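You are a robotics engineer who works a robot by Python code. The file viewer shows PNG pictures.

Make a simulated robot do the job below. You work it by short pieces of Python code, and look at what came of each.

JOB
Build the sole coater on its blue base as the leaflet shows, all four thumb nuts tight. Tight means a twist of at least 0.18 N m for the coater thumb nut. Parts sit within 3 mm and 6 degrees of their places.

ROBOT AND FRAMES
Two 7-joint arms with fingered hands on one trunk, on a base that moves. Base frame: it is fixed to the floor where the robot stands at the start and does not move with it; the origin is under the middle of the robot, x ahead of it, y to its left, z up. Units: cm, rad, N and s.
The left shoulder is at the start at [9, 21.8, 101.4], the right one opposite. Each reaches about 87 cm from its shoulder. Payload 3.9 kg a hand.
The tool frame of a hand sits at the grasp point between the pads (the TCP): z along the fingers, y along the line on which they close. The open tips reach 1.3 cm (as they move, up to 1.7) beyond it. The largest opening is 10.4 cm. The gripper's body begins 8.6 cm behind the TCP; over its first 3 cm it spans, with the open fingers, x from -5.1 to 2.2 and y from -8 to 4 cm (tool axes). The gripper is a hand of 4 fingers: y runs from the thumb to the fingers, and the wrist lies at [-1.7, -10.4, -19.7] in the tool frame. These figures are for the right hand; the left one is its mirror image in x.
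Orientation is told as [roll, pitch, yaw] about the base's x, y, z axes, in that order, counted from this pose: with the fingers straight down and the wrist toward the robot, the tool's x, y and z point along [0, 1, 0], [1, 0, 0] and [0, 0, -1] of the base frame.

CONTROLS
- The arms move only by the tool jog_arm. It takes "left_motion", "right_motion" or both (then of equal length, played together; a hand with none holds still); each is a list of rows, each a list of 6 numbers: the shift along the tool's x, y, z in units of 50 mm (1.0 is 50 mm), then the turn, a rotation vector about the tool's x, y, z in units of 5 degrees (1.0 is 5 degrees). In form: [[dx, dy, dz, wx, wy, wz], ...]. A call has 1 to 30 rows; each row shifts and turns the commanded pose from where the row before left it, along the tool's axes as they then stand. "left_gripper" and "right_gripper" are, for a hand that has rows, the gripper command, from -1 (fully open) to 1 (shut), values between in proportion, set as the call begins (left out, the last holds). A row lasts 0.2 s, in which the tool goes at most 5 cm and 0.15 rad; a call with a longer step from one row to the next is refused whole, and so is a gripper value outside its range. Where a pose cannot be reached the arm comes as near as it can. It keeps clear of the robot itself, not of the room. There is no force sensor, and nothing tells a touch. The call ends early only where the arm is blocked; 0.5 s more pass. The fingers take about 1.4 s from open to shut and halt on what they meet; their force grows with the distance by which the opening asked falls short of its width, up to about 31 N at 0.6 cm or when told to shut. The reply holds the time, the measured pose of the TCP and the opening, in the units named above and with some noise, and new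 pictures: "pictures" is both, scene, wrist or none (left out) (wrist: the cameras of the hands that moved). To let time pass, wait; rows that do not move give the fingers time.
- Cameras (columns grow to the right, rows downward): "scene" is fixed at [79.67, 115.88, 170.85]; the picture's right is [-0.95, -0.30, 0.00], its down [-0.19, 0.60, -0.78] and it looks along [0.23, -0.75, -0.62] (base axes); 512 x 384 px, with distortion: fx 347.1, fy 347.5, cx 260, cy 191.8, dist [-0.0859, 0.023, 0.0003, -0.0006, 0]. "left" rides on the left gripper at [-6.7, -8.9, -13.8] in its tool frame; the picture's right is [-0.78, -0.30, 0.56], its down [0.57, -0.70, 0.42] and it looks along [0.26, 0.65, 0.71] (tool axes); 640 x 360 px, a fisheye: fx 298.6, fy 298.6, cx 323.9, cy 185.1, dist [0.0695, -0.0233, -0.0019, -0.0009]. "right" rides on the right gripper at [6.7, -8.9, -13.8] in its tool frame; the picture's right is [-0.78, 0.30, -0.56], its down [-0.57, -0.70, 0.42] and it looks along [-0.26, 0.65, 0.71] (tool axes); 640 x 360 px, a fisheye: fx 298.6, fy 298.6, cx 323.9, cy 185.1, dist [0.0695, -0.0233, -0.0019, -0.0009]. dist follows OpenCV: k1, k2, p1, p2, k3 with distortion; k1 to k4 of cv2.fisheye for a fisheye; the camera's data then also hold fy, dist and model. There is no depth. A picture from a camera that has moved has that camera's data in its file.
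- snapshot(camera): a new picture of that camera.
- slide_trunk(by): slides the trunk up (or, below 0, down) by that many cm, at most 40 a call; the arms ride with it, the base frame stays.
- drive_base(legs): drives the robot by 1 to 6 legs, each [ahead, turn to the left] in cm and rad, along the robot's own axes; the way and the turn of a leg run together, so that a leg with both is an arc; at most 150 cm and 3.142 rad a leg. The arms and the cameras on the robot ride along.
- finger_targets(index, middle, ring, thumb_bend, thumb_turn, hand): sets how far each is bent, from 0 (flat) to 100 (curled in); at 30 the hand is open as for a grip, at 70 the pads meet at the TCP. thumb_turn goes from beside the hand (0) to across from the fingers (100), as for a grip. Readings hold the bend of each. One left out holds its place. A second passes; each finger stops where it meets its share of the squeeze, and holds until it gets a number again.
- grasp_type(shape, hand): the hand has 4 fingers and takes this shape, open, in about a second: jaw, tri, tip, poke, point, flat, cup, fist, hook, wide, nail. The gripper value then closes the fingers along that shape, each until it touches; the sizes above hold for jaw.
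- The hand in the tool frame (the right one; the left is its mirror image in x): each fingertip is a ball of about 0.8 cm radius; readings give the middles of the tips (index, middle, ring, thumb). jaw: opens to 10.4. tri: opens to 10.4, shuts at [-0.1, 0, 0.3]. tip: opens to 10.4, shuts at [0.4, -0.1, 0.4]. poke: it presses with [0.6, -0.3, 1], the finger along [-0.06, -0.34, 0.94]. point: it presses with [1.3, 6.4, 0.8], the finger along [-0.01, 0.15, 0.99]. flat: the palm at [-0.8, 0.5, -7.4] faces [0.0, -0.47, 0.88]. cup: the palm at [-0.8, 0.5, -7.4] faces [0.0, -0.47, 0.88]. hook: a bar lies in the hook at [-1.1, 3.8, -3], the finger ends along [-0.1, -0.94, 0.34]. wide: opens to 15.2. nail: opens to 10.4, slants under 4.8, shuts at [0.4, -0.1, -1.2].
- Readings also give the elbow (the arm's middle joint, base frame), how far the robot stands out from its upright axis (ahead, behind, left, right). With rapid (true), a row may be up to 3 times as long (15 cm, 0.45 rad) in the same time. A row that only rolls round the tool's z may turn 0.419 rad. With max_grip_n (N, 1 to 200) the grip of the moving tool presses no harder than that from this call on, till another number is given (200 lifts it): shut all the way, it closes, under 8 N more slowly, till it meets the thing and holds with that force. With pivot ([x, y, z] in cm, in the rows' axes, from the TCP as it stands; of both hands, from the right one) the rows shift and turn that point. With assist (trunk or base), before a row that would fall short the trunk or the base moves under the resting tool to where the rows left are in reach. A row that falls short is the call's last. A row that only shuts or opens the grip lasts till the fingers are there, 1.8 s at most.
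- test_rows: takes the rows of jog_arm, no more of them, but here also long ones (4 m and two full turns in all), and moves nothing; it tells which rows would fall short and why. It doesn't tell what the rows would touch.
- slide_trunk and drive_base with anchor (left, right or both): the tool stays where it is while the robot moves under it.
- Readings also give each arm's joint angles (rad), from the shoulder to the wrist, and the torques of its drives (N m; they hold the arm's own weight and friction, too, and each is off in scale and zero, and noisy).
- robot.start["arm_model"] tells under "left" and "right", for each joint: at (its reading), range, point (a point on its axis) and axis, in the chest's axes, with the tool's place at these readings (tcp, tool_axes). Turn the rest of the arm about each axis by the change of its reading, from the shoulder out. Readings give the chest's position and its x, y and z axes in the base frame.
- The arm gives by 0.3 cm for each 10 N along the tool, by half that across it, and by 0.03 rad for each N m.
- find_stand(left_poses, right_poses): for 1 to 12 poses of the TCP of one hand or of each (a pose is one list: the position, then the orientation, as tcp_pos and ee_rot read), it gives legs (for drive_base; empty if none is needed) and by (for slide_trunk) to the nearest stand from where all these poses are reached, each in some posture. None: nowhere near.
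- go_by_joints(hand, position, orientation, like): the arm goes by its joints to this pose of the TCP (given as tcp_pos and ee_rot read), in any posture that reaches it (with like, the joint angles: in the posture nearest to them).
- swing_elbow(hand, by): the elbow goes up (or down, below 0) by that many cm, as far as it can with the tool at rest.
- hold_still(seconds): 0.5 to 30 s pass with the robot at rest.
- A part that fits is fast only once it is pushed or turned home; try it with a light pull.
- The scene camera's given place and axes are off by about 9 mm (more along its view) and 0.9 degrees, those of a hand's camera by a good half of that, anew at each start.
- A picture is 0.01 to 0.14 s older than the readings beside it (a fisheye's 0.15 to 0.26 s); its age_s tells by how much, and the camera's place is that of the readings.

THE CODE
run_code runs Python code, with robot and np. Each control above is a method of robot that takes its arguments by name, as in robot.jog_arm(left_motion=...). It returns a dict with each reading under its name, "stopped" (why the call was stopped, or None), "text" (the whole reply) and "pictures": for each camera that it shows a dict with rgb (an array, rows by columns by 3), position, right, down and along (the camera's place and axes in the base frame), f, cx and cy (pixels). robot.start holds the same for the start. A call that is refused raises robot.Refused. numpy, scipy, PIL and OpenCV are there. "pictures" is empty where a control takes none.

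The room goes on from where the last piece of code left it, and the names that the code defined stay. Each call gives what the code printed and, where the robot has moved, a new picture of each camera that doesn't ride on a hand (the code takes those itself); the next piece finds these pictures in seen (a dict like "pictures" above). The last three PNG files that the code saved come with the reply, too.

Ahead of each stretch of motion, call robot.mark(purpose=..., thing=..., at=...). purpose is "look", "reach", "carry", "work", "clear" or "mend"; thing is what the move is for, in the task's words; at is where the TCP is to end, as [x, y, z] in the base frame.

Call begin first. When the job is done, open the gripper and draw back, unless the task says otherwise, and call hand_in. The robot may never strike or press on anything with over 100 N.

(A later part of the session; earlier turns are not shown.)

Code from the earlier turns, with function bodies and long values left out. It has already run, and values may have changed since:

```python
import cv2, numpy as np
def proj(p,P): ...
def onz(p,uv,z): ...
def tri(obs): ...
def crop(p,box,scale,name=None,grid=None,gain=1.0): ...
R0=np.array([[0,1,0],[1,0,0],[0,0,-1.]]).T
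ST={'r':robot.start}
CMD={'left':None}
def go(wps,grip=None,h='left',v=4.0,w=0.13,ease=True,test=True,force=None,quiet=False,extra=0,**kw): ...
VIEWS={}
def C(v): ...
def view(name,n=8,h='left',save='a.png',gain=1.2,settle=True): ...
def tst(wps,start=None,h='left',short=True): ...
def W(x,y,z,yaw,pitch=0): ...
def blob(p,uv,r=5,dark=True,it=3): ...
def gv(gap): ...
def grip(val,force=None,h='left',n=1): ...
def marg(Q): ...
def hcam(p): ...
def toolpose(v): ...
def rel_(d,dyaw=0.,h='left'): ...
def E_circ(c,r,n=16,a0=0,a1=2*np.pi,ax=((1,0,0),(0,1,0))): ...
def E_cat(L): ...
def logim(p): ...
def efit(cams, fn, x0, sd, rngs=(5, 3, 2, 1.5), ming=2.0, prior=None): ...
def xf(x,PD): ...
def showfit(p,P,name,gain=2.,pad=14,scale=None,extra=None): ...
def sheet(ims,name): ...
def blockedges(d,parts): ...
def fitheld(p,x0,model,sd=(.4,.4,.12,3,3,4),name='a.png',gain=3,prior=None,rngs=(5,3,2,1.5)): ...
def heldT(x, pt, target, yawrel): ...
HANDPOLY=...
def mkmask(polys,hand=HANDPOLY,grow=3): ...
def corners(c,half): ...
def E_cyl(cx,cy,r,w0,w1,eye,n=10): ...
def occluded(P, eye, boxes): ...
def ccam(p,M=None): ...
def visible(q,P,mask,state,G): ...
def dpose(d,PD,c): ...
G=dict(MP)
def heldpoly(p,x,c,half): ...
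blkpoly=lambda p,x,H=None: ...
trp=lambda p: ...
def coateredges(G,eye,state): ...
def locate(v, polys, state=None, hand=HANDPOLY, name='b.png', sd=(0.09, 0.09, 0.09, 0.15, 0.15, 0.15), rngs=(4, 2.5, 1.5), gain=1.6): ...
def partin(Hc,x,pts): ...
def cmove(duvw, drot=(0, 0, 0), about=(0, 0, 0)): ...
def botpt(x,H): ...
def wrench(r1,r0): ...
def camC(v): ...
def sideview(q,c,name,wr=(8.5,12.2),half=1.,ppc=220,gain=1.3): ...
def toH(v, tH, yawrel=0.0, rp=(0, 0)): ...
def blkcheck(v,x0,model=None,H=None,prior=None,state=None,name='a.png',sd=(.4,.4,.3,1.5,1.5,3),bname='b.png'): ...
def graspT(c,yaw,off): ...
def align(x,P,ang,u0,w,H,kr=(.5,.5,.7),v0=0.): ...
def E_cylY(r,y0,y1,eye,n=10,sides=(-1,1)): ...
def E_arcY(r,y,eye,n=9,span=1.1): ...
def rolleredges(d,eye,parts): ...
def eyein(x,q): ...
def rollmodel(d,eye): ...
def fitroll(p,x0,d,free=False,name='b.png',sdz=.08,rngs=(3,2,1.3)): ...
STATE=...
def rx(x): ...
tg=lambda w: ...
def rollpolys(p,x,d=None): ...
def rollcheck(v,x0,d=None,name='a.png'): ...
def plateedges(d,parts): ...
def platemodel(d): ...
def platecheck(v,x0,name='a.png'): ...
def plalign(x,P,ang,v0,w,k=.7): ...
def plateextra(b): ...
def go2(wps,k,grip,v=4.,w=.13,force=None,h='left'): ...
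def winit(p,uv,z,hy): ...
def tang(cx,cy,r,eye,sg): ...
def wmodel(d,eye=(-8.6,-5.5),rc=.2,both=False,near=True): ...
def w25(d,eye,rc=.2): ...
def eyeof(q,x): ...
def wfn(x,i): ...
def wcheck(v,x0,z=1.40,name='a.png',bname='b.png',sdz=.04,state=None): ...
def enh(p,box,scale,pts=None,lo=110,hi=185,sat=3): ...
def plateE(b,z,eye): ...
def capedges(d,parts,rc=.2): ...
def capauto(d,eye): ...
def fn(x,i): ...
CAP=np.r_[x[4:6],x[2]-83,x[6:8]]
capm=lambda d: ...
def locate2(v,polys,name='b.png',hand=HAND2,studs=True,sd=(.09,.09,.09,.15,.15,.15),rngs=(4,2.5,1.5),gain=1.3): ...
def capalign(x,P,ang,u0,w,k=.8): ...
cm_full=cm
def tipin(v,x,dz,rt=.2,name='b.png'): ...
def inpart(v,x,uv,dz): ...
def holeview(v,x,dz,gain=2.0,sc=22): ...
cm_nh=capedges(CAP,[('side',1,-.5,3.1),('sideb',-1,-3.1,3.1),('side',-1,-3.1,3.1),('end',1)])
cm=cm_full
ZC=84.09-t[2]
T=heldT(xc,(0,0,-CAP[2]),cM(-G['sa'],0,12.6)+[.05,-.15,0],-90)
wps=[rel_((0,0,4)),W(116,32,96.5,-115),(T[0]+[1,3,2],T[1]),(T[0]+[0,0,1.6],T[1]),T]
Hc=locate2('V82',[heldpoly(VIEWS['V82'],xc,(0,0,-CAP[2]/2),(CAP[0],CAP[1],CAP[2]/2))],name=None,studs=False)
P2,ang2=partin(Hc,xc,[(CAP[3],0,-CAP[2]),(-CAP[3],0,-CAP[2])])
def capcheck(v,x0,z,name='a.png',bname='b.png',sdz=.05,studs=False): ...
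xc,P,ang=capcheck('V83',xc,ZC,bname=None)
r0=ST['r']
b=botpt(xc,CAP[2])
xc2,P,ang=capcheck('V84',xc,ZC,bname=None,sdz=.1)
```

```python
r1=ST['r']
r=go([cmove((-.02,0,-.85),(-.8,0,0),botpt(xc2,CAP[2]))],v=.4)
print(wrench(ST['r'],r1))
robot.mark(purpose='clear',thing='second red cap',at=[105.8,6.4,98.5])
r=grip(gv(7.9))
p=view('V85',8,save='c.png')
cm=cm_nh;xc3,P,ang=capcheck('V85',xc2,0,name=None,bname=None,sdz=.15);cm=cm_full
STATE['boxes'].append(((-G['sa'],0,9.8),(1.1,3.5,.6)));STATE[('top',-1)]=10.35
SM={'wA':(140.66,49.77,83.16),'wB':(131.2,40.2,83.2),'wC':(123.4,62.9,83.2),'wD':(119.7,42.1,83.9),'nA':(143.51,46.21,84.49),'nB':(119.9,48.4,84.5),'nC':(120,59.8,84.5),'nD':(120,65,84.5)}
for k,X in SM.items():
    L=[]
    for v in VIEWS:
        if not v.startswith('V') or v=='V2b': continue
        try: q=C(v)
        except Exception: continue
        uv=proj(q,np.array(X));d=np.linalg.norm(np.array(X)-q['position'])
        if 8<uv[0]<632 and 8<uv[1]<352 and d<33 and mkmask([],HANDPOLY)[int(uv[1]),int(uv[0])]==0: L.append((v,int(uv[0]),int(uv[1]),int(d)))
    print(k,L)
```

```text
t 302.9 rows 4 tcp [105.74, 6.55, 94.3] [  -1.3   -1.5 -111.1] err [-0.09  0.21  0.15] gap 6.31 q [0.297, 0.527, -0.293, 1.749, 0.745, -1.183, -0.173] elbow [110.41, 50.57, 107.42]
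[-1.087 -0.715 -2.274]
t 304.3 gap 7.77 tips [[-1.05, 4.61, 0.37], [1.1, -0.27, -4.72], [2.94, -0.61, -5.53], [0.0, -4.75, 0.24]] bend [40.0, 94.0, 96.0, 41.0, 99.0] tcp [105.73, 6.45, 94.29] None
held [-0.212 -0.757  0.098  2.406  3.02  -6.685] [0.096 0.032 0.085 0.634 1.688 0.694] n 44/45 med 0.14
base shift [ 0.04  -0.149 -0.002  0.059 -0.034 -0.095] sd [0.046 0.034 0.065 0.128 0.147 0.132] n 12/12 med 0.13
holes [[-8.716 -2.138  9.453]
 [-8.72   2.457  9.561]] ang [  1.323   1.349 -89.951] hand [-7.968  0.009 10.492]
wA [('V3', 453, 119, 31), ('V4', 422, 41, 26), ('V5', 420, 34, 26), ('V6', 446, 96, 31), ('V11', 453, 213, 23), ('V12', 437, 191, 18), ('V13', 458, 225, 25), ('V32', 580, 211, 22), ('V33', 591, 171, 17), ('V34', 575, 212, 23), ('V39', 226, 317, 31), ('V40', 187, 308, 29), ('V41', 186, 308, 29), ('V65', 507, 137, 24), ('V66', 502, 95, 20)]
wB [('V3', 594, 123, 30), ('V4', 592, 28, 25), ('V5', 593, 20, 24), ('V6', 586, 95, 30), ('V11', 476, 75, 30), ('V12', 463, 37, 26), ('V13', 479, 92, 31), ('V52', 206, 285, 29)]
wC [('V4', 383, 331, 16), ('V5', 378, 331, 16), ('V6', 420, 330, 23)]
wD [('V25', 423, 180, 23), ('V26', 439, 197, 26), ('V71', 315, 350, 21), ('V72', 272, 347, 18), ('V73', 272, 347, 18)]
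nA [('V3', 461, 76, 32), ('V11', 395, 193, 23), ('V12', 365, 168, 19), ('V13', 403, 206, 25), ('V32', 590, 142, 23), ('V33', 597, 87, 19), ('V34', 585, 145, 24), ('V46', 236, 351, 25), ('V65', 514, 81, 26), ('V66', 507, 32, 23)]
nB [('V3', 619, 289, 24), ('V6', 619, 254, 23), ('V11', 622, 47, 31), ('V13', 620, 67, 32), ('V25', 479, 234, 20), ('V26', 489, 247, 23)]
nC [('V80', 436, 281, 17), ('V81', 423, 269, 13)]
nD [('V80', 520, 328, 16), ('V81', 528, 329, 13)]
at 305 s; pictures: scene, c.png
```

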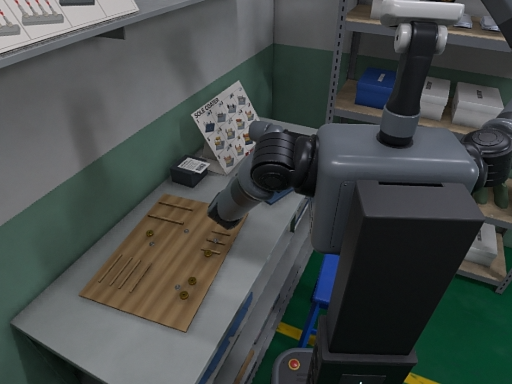

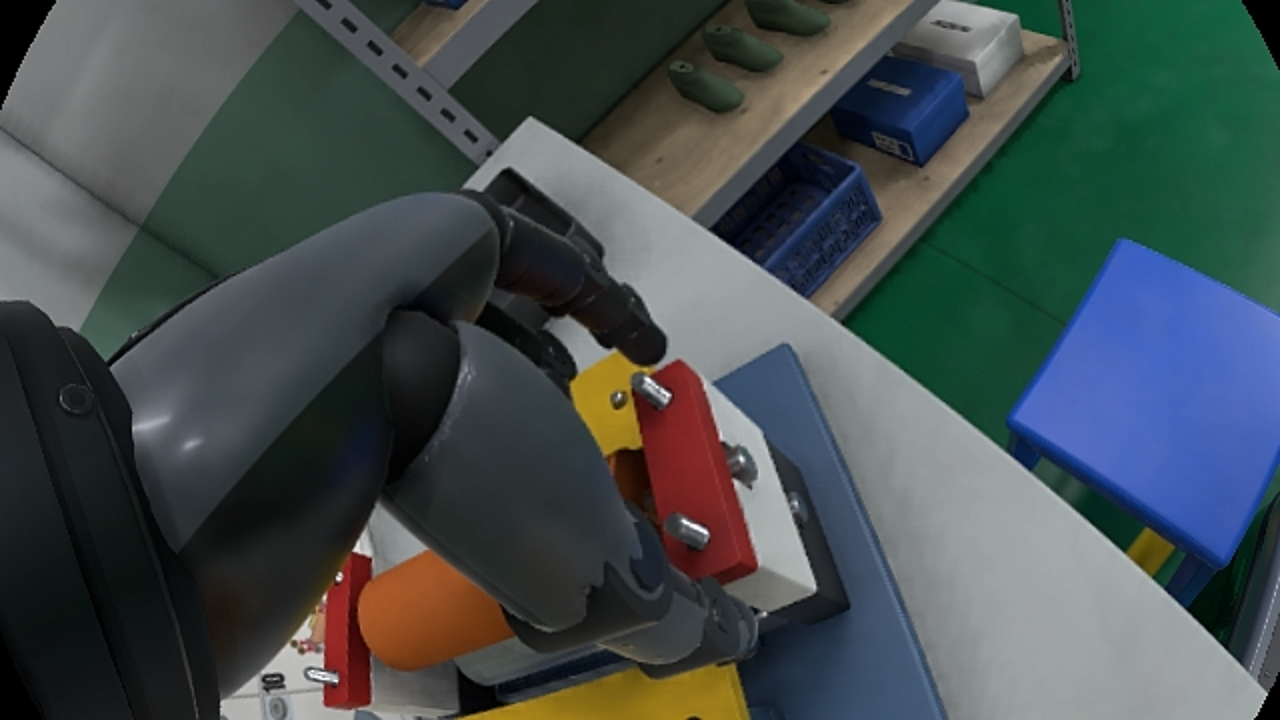

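```python
sheet([crop(VIEWS['V79'],(305,170,415,315),5,None,10,1.4),crop(VIEWS['V85'],(305,170,415,315),5,None,10,1.4)],'a.png')
def studs_in(v,xcap):
    q=hcam(VIEWS[v]);out=[]
    return out
# height of the stud tips above the cap, from the tip discs
for v,x_,uvs in(('V79',None,None),):pass
ims=[]
for v,k in(('V33','wA'),('V66','wA'),('V4','wC'),('V25','wD'),('V71','wD'),('V72','wD'),('V33','nA'),('V66','nA')):
    uv=proj(C(v),np.array(SM[k])).round().astype(int);ims.append(crop(VIEWS[v],(uv[0]-26,uv[1]-26,uv[0]+26,uv[1]+26),6,None,10,1.3))
sheet(ims[:4],'b.png');sheet(ims[4:],'c.png')
```

```text
at 305 s; pictures: a.png, b.png, c.png
```

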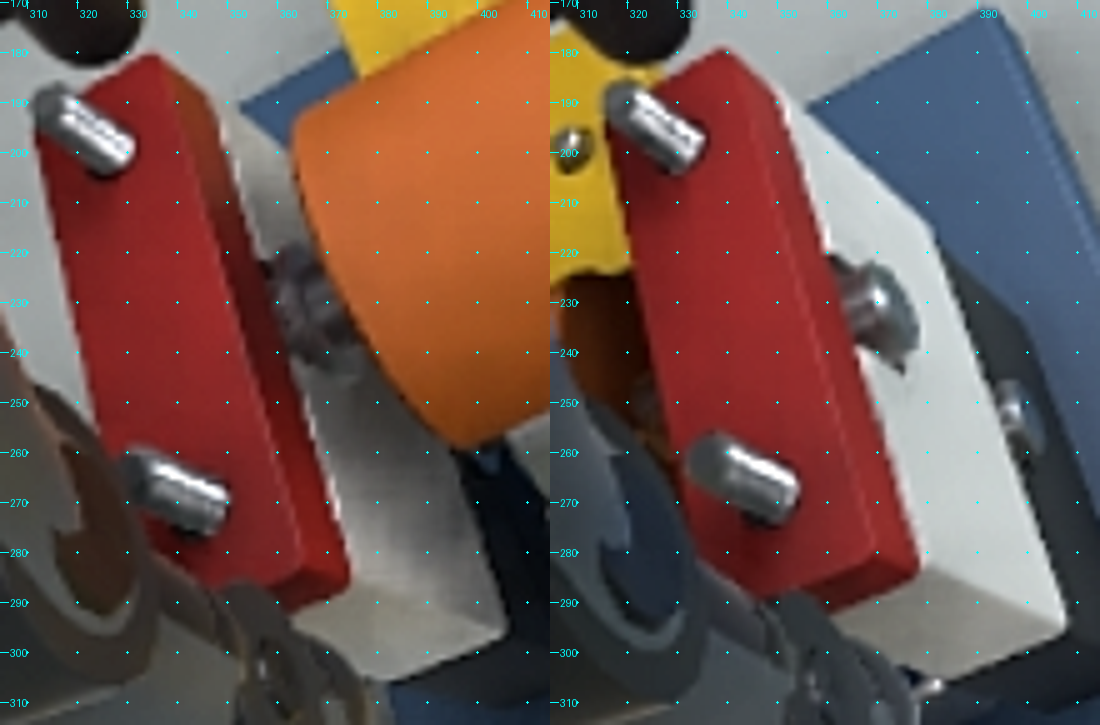

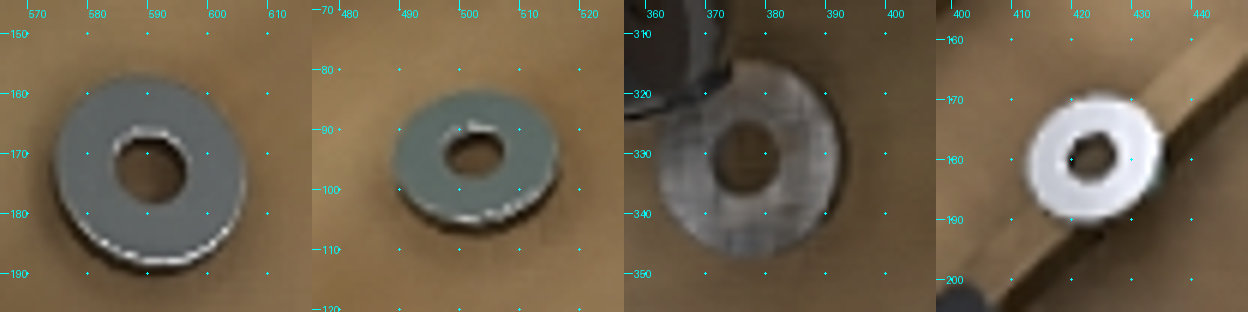

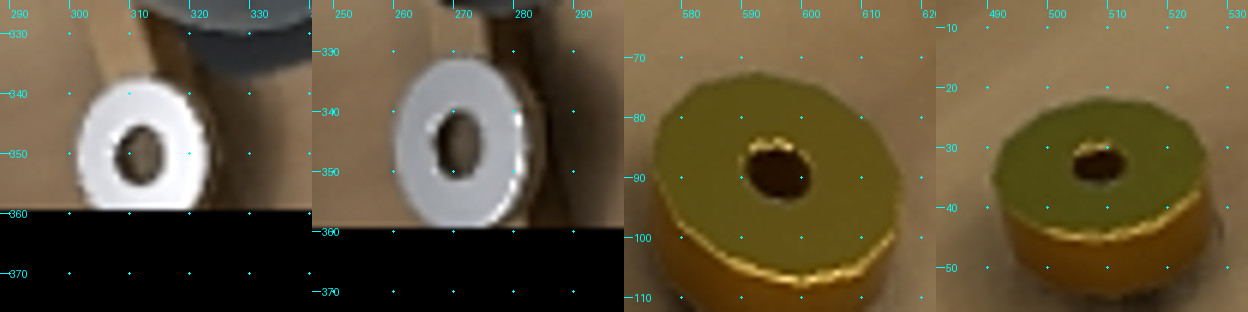

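```python
def discE(c,r,rh,h,eye,n=24,bottom=True):
    # top rim on the far side, hole, and the bottom rim on the near side
    a0=np.arctan2(c[1]-eye[1],c[0]-eye[0])
    E=[E_circ(c,r,n,a0-1.75,a0+1.75),E_circ(c,rh,12,a0+np.pi-1.5,a0+np.pi+1.5)]
    if bottom: E.append(E_circ((c[0],c[1],c[2]-h),r,12,a0+np.pi-1.1,a0+np.pi+1.1))
    return E_cat(E)
def fitdisc(vs,c0,d0,free=False,sdz=.1,name=None,rngs=(5,3,1.5,1.2)):
    cams=[C(v) for v in vs];e=[.1,.05,.1] if free else [1e-3]*3
    fn=lambda x,i:discE(x[:3],x[3],x[4],x[5],cams[i]['position'])
    x,s_,info=efit(cams,fn,np.r_[c0,d0],[.4,.4,sdz]+e,rngs=rngs);print(vs,x,s_,info)
    if name: sheet([showfit(q,fn(x,i)[0],None,1.3,pad=6,scale=6) for i,q in enumerate(cams)],name)
    return x
xa=fitdisc(['V12','V32','V33','V66'],SM['wA'],[.9,.33,.16],True,name='a.png')
WSH=xa[3:6].copy()
print(onz(C('V52'),(204.5,284),83.16),onz(C('V4'),blob(VIEWS['V4'],(592,28),4),83.16))
xd=fitdisc(['V25','V26','V71','V72'],(119.6,42.3,83.75),WSH,False,.3,name='b.png')
xc_=fitdisc(['V4','V6'],(123.4,62.85,83.16),WSH,False,.03)
xn=fitdisc(['V12','V32','V33','V65','V66'],SM['nA'],[1.25,.3,1.45],True,name='c.png')
```

```text
['V12', 'V32', 'V33', 'V66'] [140.612  49.754  83.297   0.881   0.321   0.077] [0.006 0.008 0.019 0.006 0.008 0.029] n 176/192 med 0.25
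[131.661  40.387  83.16 ] [131.131  40.722  83.16 ]
['V25', 'V26', 'V71', 'V72'] [119.708  42.202  84.104   0.88    0.321   0.077] [0.006 0.006 0.01  0.001 0.001 0.001] n 163/192 med 0.29
['V4', 'V6'] [123.36   62.719  83.167   0.881   0.321   0.077] [0.009 0.013 0.029 0.001 0.001 0.001] n 66/96 med 0.38
['V12', 'V32', 'V33', 'V65', 'V66'] [143.527  46.094  84.361   1.243   0.309   1.175] [0.012 0.013 0.019 0.008 0.009 0.028] n 215/240 med 0.29
at 305 s; pictures: a.png, b.png, c.png
```

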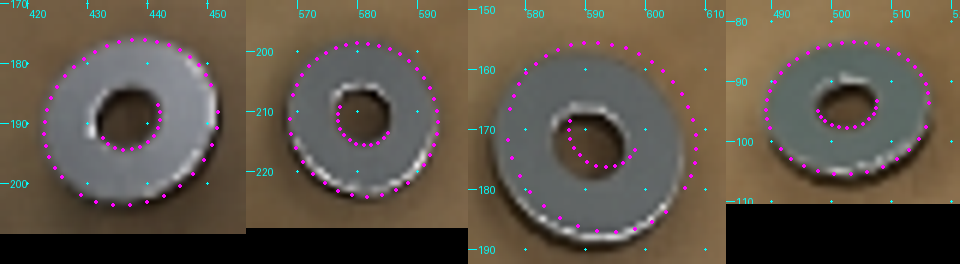

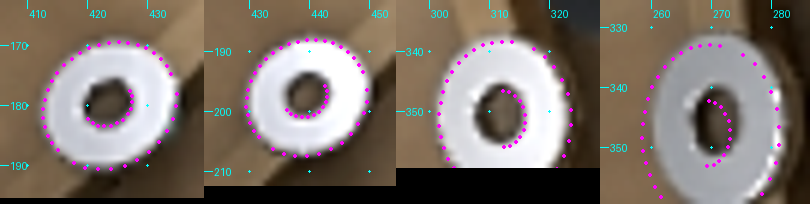

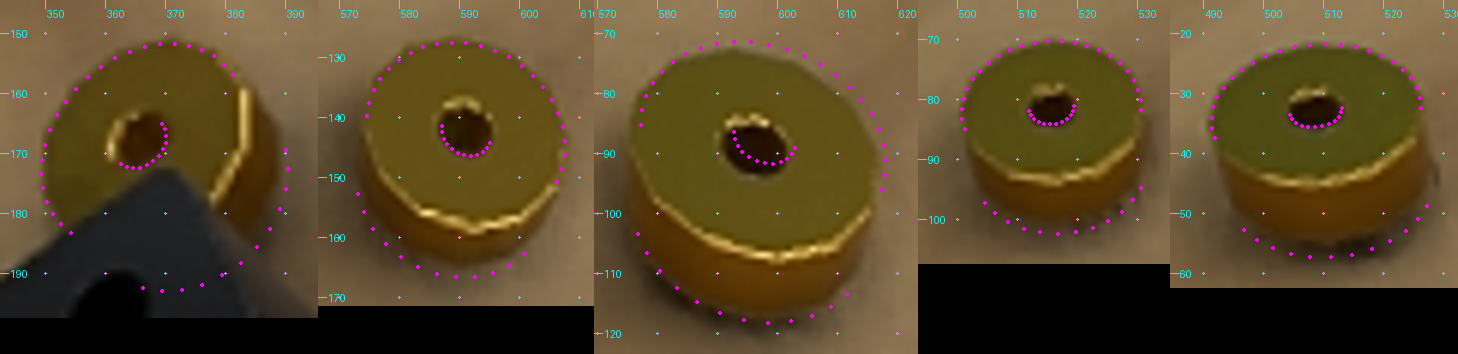

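```python
WSH=np.array([.9,.33,.16])
wB=np.array([131.3,40.55,83.16])
r=go([rel_((0,0,4.0))],v=2.5)
robot.mark(purpose='reach',thing='first washer',at=[131.3,40.5,83.5])
r=robot.grasp_type(shape='nail',hand='left');ST['r']=r;print(r['left_fingertips'],r['left_bend'],r['left_finger_gap'])
wps=[W(118,24,97,-95),W(wB[0]+.4,wB[1],90,-80),W(wB[0]+.4,wB[1],86.3,-80)]
print(tst(wps+[W(wB[0]+.4,wB[1],83.3,-80)]))
r=go(wps,grip=gv(2.8),v=4,force=5)
print(r['left_fingertips'],r['left_bend'])
p=view('V86',10)
crop(p,(280,160,420,320),6,'b.png',10,1.5)
```

```text
t 306.0 rows 3 tcp [105.75, 6.68, 98.21] [  -1.3   -1.5 -111.1] err [-0.08  0.34  0.06] gap 7.77 q [0.325, 0.552, -0.265, 1.817, 0.77, -1.265, -0.131] elbow [111.23, 50.22, 108.3]
[[-1.2, 5.59, 0.39], [1.15, -0.25, -4.58], [3.05, -0.73, -5.42], [0.0, -5.98, 0.08]] [32.0, 93.0, 95.0, 30.0, 98.0] 9.58
ok
t 310.4 rows 13 tcp [131.6, 40.74, 86.29] [ -0.2  -0.3 -80.3] err [-0.1   0.19 -0.01] gap 2.73 q [-0.562, 0.543, 0.443, 1.911, 1.011, -0.984, -0.503] elbow [106.12, 75.42, 110.09]
[[-0.9, 2.15, -1.17], [1.04, -0.28, -4.4], [3.05, -0.73, -5.42], [-0.11, -2.31, -1.33]] [71.0, 93.0, 95.0, 50.0, 100.0]
at 311 s; pictures: scene, a.png, b.png
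```

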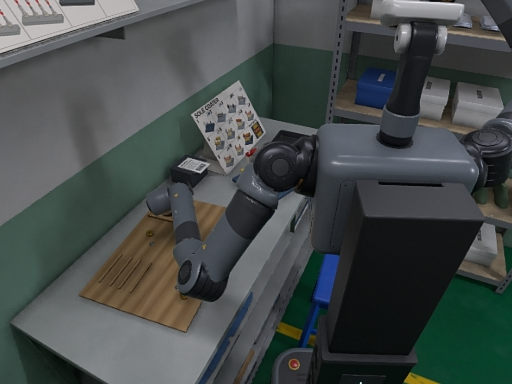

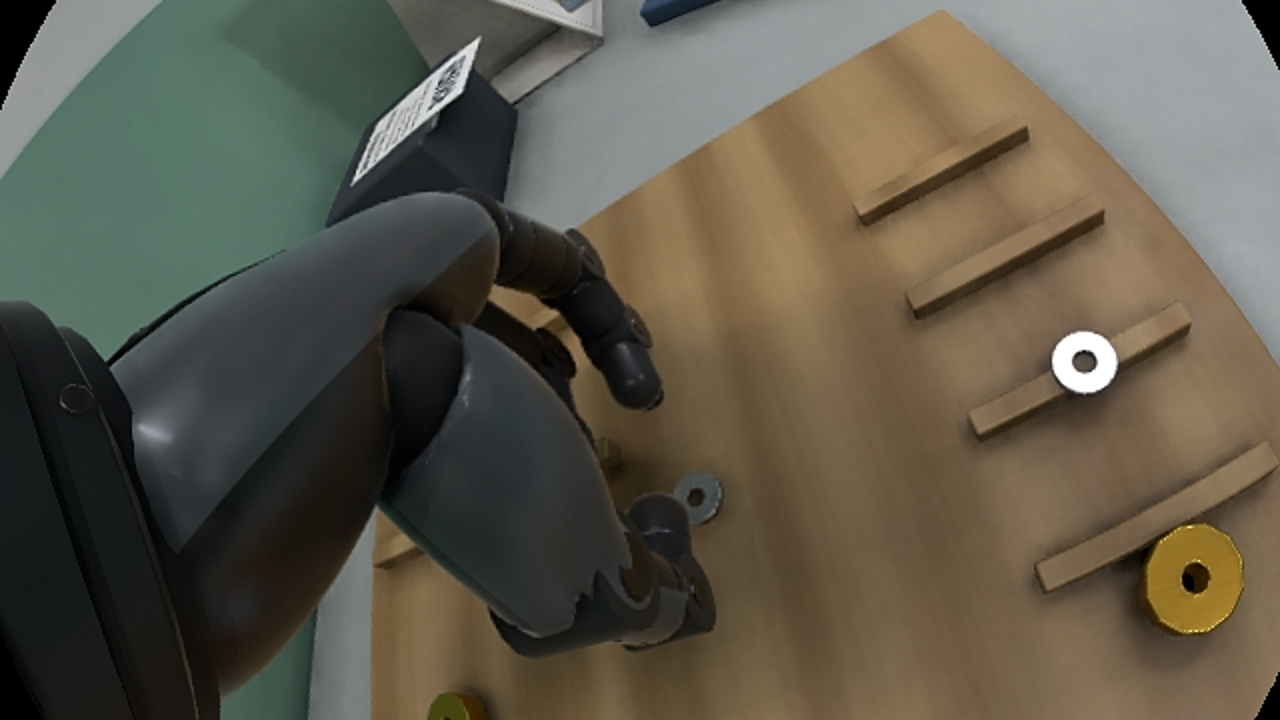

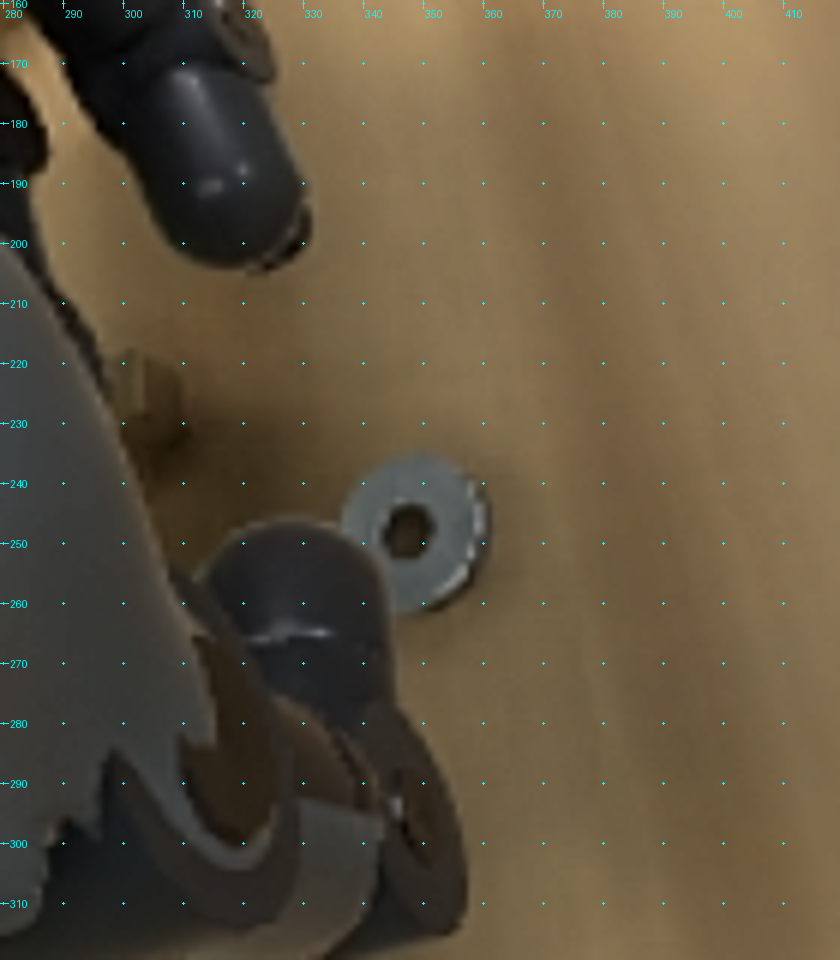

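```python
def washE(c,eye,d=None,a0=0,a1=2*np.pi):
    d=WSH if d is None else d
    az=np.arctan2(c[1]-eye[1],c[0]-eye[0])
    return E_cat([E_circ(c,d[0],14,az-1.7,az+.9),E_circ((c[0],c[1],c[2]-d[2]),d[0],10,az-np.pi+.2,az-1.8),E_circ(c,d[1],8,az+np.pi-1.3,az+np.pi+1.3)])
def findw(v,c0,name='b.png',z=83.16):
    q=C(v);e=q['position'];x,s_,info=efit([q],lambda x,i:washE(np.r_[x[:2],z],e,np.r_[x[2],WSH[1:]]),np.r_[c0[:2],WSH[0]],[.3,.3,.03],rngs=(5,3,1.5,1.2));print('washer',x,s_,info)
    if name: showfit(q,washE(np.r_[x[:2],z],e,np.r_[x[2],WSH[1:]])[0],name,1.4,pad=8,scale=10)
    return np.r_[x[:2],z]
c0=onz(C('V86'),(347.7,247.7),83.16);wB=findw('V86',c0);t,R=toolpose('V86');err=t-CMD['left'][0];print(c0,t,err)
xd=fitdisc(['V25','V86'],(119.7,42.2,84.1),WSH,False,.3)
NOFF=np.array([-.08,-.48,0])
Tg=graspT([wB[0],wB[1],83.0],-80,NOFF);print(Tg[0])
```

```text
washer [132.079  40.391   0.889] [0.013 0.015 0.013] n 30/32 med 0.20
[132.033  40.39   83.16 ] [131.602  40.699  86.303] [-0.098  0.149  0.003]
['V25', 'V86'] [119.687  42.081  83.851   0.9     0.33    0.16 ] [0.012 0.022 0.046 0.001 0.001 0.001] n 95/96 med 0.31
[132.566  40.395  83.   ]
at 311 s; pictures: b.png
```

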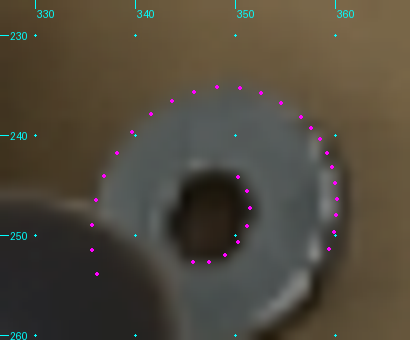

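```python
r=go([(Tg[0]-err*[1,1,0]+[0,0,1.3],Tg[1]),(Tg[0]-err*[1,1,0]+[0,0,.1],Tg[1])],v=1.1)
p=view('V87',10,save=None)
crop(p,(280,160,400,300),7,'a.png',10,1.8)
t,R=toolpose('V87');c=onz(C('V87'),blob(p,proj(C('V87'),wB),4),83.16);print(t,c,(R@R0).T@(c-t),ST['r']['left_fingertips'])
```

```text
t 312.3 rows 5 tcp [132.69, 40.36, 83.06] [ -0.2  -0.2 -80.3] err [ 0.03  0.11 -0.04] gap 2.73 q [-0.506, 0.546, 0.408, 1.791, 1.021, -0.934, -0.564] elbow [107.04, 74.33, 109.13]
[132.671  40.311  83.089] [132.048  40.337  83.16 ] [-0.132 -0.609  0.07 ] [[-0.9, 2.15, -1.17], [1.04, -0.28, -4.4], [3.05, -0.73, -5.42], [-0.11, -2.31, -1.33]]
at 313 s; pictures: scene, a.png
```

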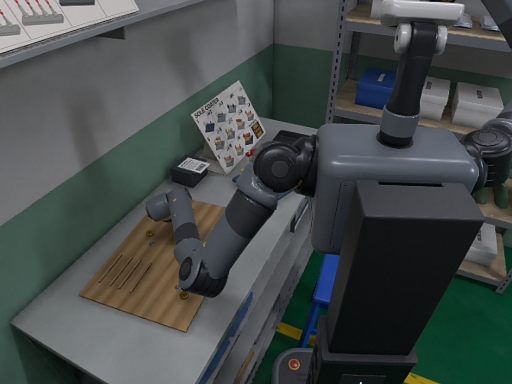

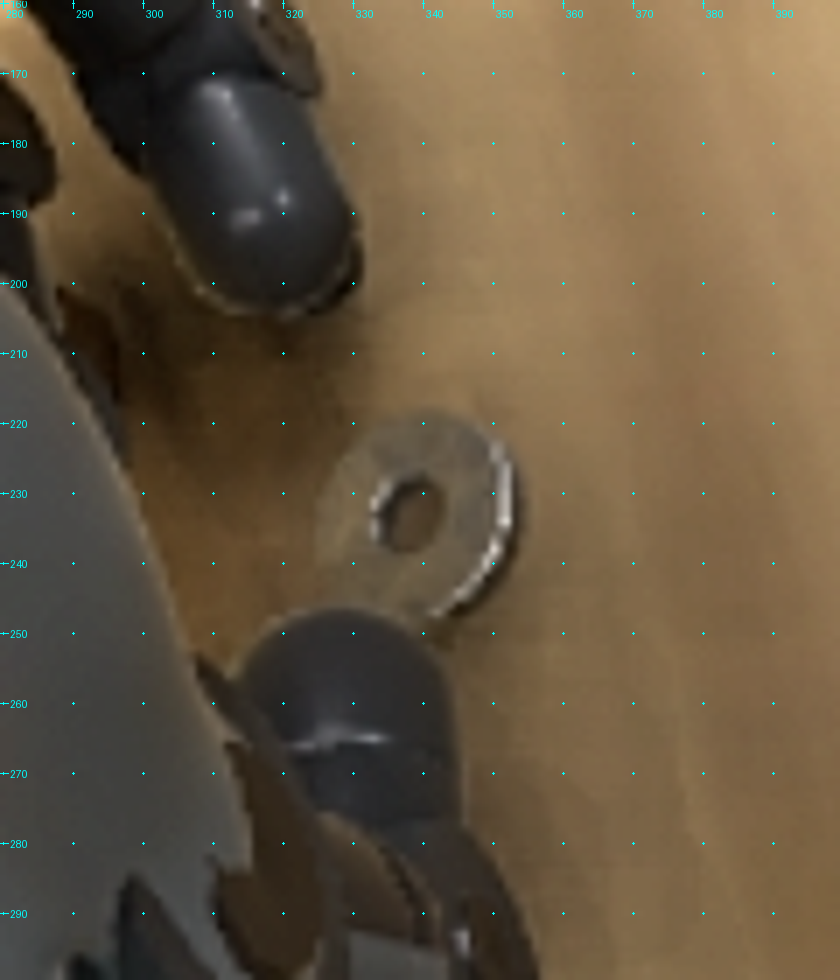

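```python
r0=ST['r']
r=go([rel_((-.09,0,-.25)),rel_((-.09,0,-.7))],v=.3,ease=False)
print(wrench(r,r0),r['left_fingertips'])
```

```text
t 313.6 rows 3 tcp [132.6, 40.26, 82.34] [ -0.2  -0.2 -80.3] err [ 0.03  0.01 -0.06] gap 2.73 q [-0.499, 0.541, 0.398, 1.775, 1.018, -0.922, -0.572] elbow [106.82, 74.24, 109.13]
[0.626 0.171 0.539] [[-0.9, 2.15, -1.17], [1.04, -0.28, -4.4], [3.05, -0.73, -5.42], [-0.11, -2.31, -1.33]]
at 314 s; pictures: scene
```

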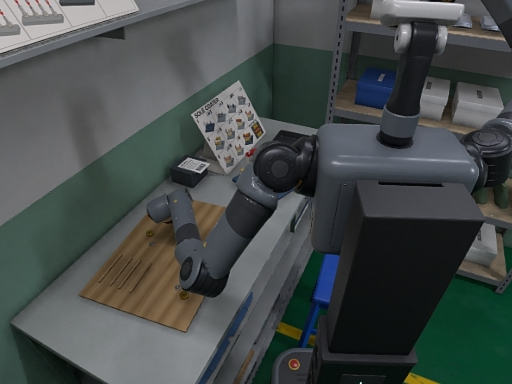

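```python
p=view('V88',10,save=None)
crop(p,(280,160,400,300),7,'a.png',10,1.8)
print(ST['r']['left_fingertips'],ST['r']['left_bend'],ST['r']['left_tcp_pos'],wrench(ST['r'],r0))
t,R=toolpose('V88');print(t)
obs=[(C(v),blob(VIEWS[v],proj(C(v),wB),4)) for v in('V86','V87','V88')];print([o[1] for o in obs],tri(obs))
```

```text
[[-0.9, 2.15, -1.17], [1.04, -0.28, -4.4], [3.05, -0.73, -5.42], [-0.11, -2.31, -1.33]] [71.0, 93.0, 95.0, 50.0, 100.0] [132.63, 40.26, 82.36] [0.213 0.478 0.526]
[132.598  40.229  82.413]
[array([347.684, 247.078]), array([336.699, 231.14 ]), array([329.09 , 229.511])] (array([131.965,  40.436,  83.325]), [0.02, 0.0, 0.02])
at 314 s; pictures: scene, a.png
```

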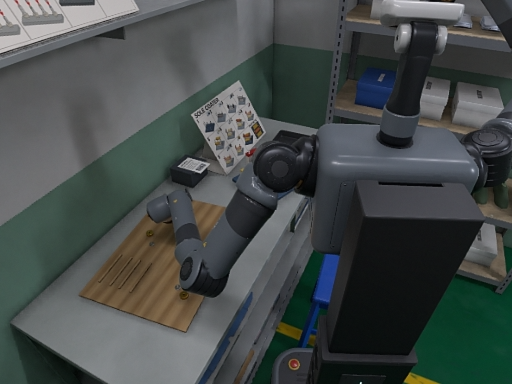

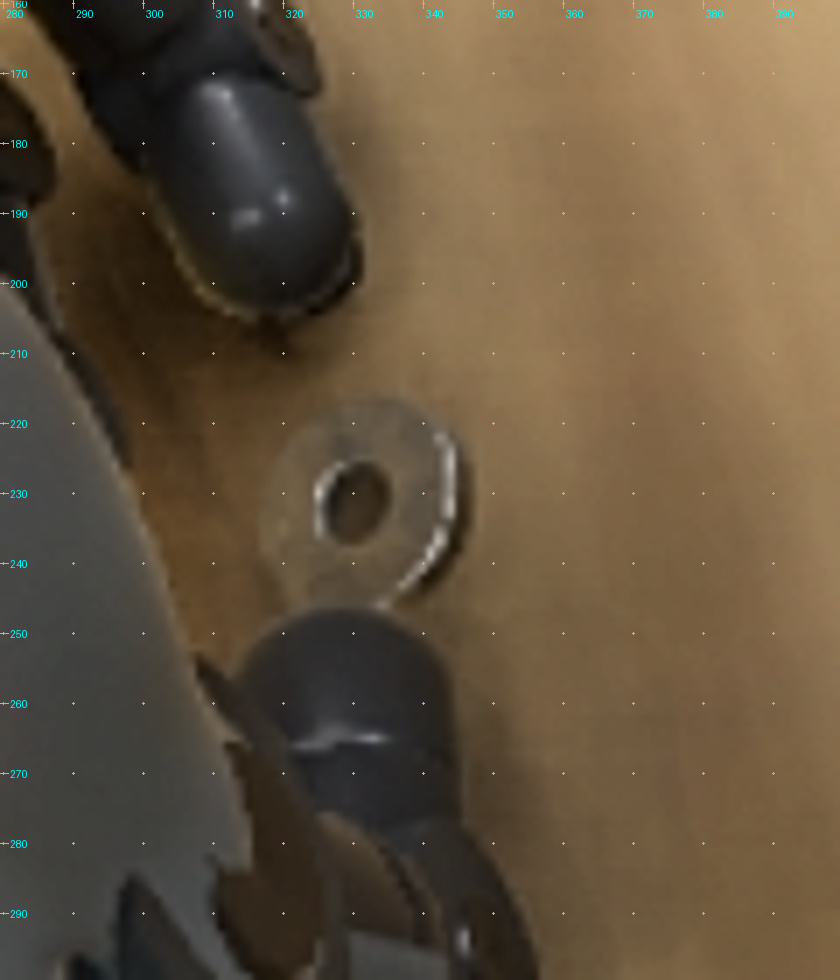

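```python
def tipsH(r): return np.array(r['left_fingertips'])@R0.T
def ballpts(q,c,r=.8):
    d=c-q['position'];d/=np.linalg.norm(d);a_=np.cross(d,[0,0,1]);a_/=np.linalg.norm(a_);b=np.cross(d,a_);return E_circ(c,r,24,ax=(a_,b))[0]
ims=[]
for v in('V88','V72'):
    q=hcam(VIEWS[v]);tp=tipsH(VIEWS[v]['read']);print(tp)
    ims.append(showfit(q,np.r_[ballpts(q,tp[0]),ballpts(q,tp[3])],None,2.2,pad=10,scale=6))
sheet(ims,'a.png')
```

```text
[[ 2.15 -0.9   1.17]
 [-0.28  1.04  4.4 ]
 [-0.73  3.05  5.42]
 [-2.31 -0.11  1.33]]
[[ 4.7  -1.06 -0.39]
 [-0.28  1.09  4.58]
 [-0.63  3.05  5.49]
 [-4.85 -0.02 -0.31]]
at 314 s; pictures: a.png
```

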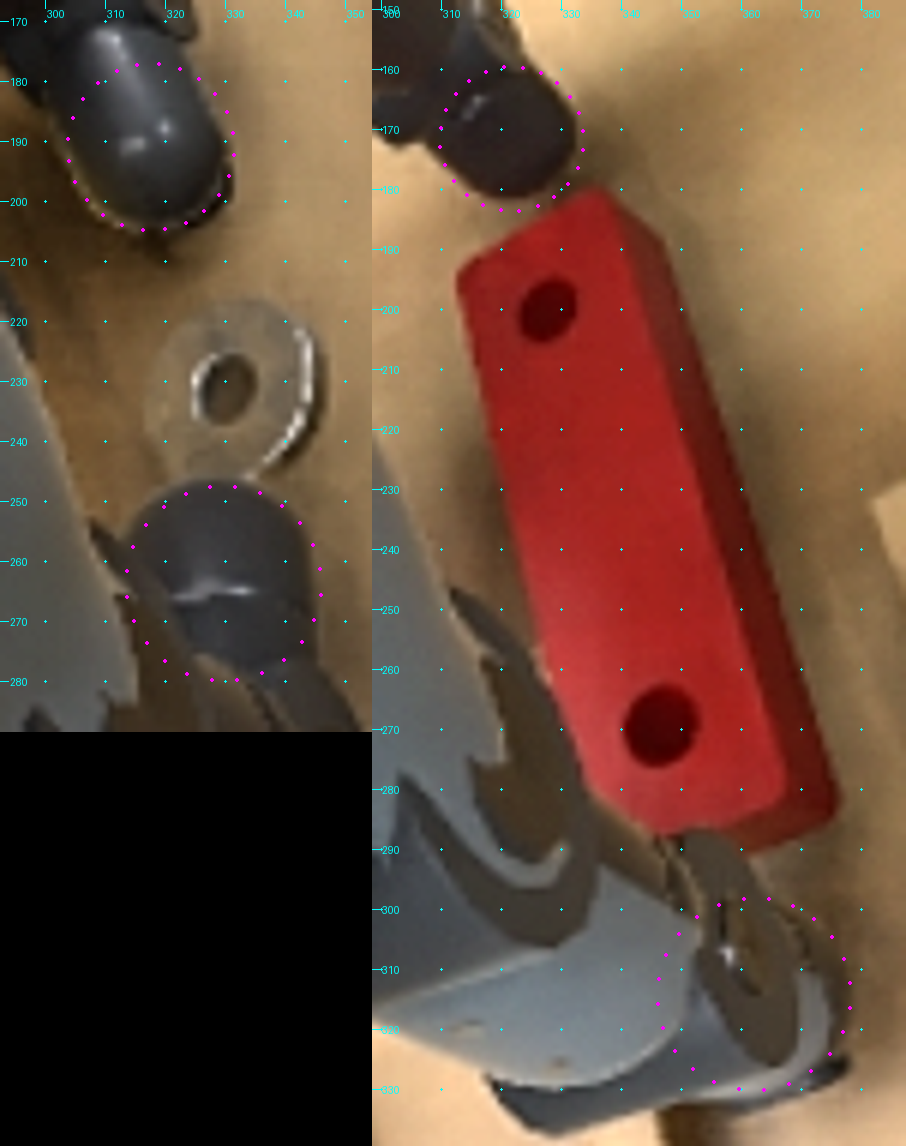

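```python
r0=ST['r']
r=go([rel_((-.03,.02,-.3))],v=.2,ease=False)
p=view('V89',8,save=None)
print(wrench(ST['r'],r0),ST['r']['left_fingertips'],ST['r']['left_tcp_pos'])
crop(p,(280,160,400,300),7,'a.png',10,1.8)
```

```text
t 314.7 rows 2 tcp [132.63, 40.29, 82.3] [ -0.1  -0.3 -80.3] err [0.09 0.02 0.2 ] gap 2.74 q [-0.499, 0.541, 0.398, 1.773, 1.019, -0.92, -0.576] elbow [106.82, 74.24, 109.13]
[-0.593 -0.285 -4.292] [[-0.9, 2.15, -1.17], [1.04, -0.28, -4.4], [3.05, -0.73, -5.42], [-0.11, -2.31, -1.33]] [132.63, 40.3, 82.3]
at 315 s; pictures: scene, a.png
```

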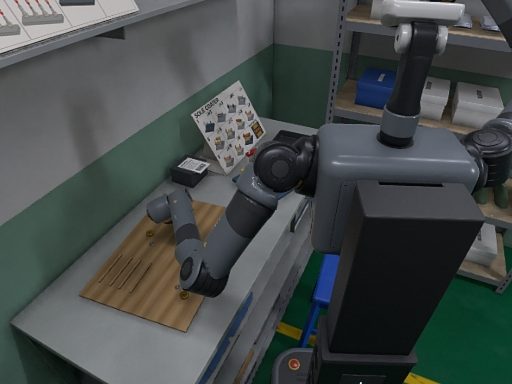

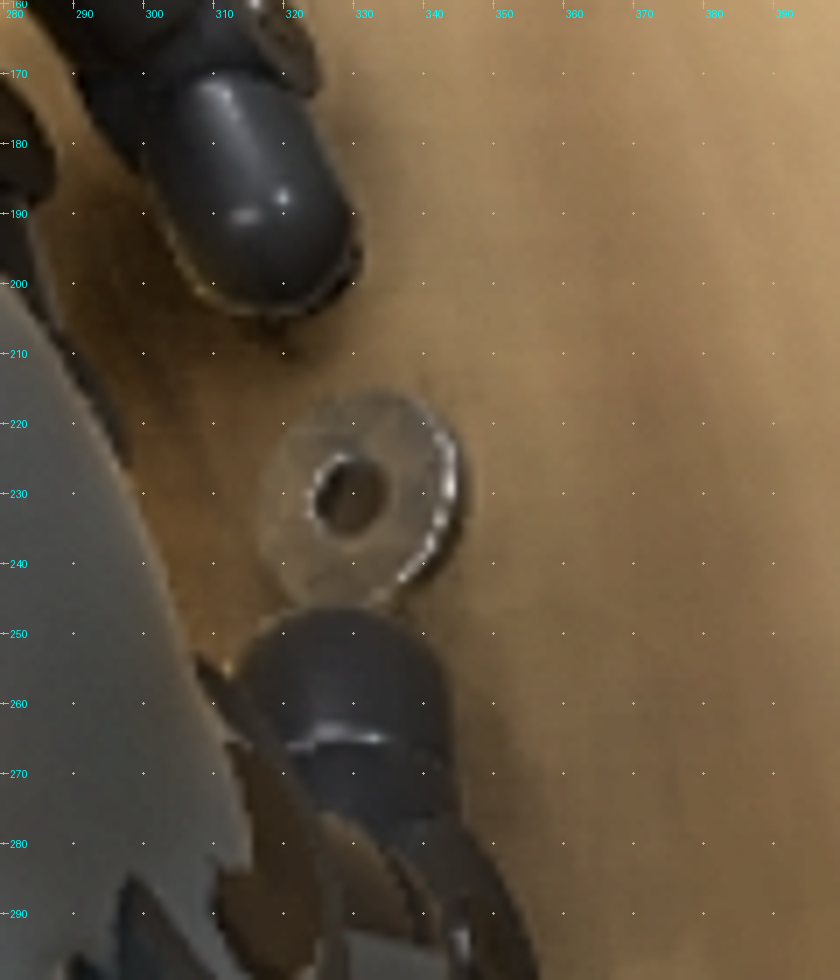

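```python
r=grip(1,force=5)
p=view('V90',8,save=None,settle=False)
crop(p,(280,160,400,300),7,'a.png',10,1.8)
```

```text
t 315.9 gap 1.94 tips [[-0.8, 1.37, -1.24], [1.04, -0.28, -4.4], [3.05, -0.73, -5.42], [-0.1, -1.91, -1.32]] bend [73.0, 93.0, 95.0, 50.0, 100.0] tcp [132.52, 40.17, 82.35] None
at 316 s; pictures: scene, a.png
```

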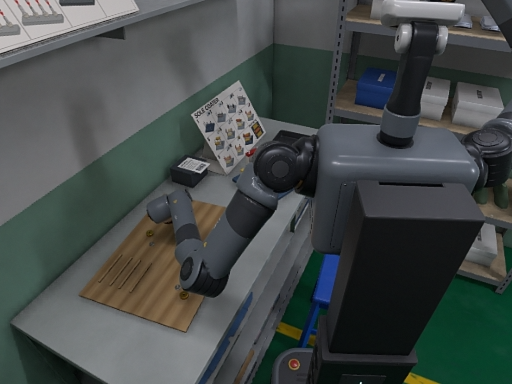

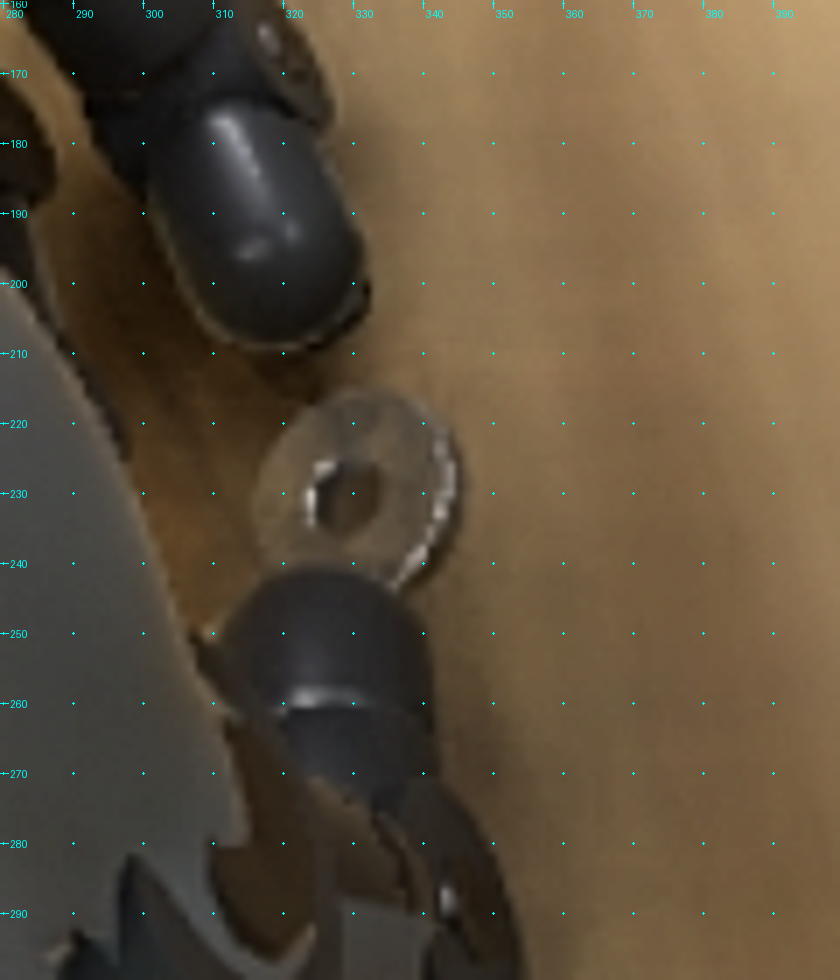

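```python
p=view('V90',8,save=None)
r=ST['r'];print(r['left_finger_gap'],r['left_fingertips'],r['left_bend'],r['left_tcp_pos'],wrench(r,r0))
crop(p,(280,160,400,300),7,'a.png',10,1.8)
```

```text
1.22 [[-0.82, 1.08, -1.13], [1.11, -0.28, -4.66], [3.05, -0.73, -5.42], [-0.02, -1.81, -1.41]] [74.0, 93.0, 95.0, 50.0, 100.0] [132.51, 40.16, 82.4] [ 0.692 -0.633 -5.32 ]
at 316 s; pictures: scene, a.png
```

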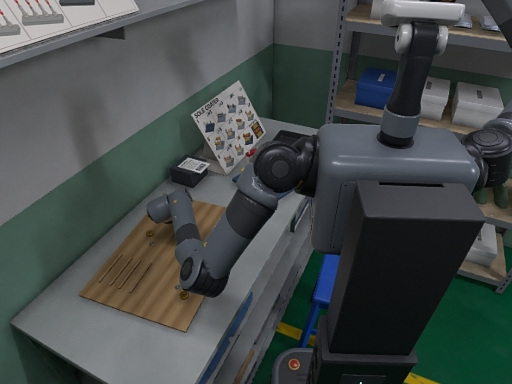

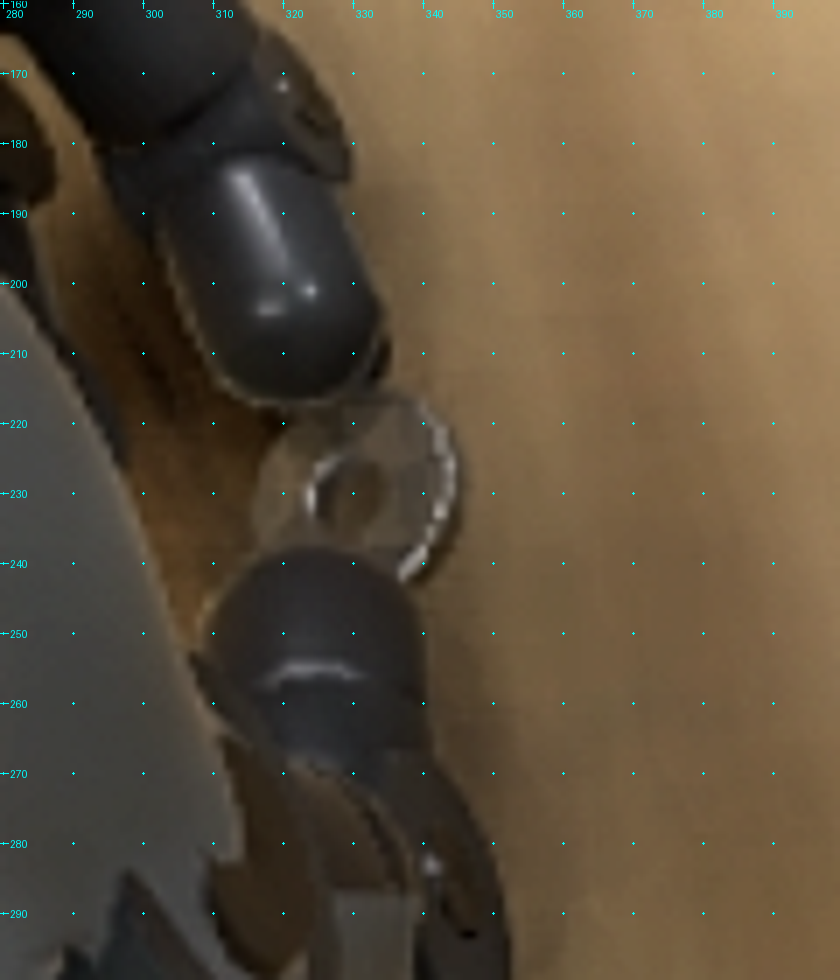

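```python
robot.mark(purpose='carry',thing='first washer',at=[119.4,-3.2,93.8])
r=go([rel_((0,0,2.4))],v=.8,ease=False)
p=view('V91',10,save=None)
r=ST['r'];print(r['left_finger_gap'],r['left_fingertips'],r['left_bend'])
crop(p,(280,160,400,300),7,'a.png',10,1.8)
```

```text
t 317.7 rows 4 tcp [132.52, 40.18, 84.53] [ -0.2  -0.3 -80.3] err [-0.02 -0.09  0.03] gap 1.13 q [-0.524, 0.553, 0.422, 1.834, 1.021, -0.955, -0.536] elbow [106.88, 74.72, 109.28]
1.13 [[-0.75, 1.02, -1.27], [1.03, -0.3, -5.58], [2.95, -0.62, -6.17], [0.01, -1.71, -1.28]] [74.0, 100.0, 100.0, 50.0, 100.0]
at 318 s; pictures: scene, a.png
```

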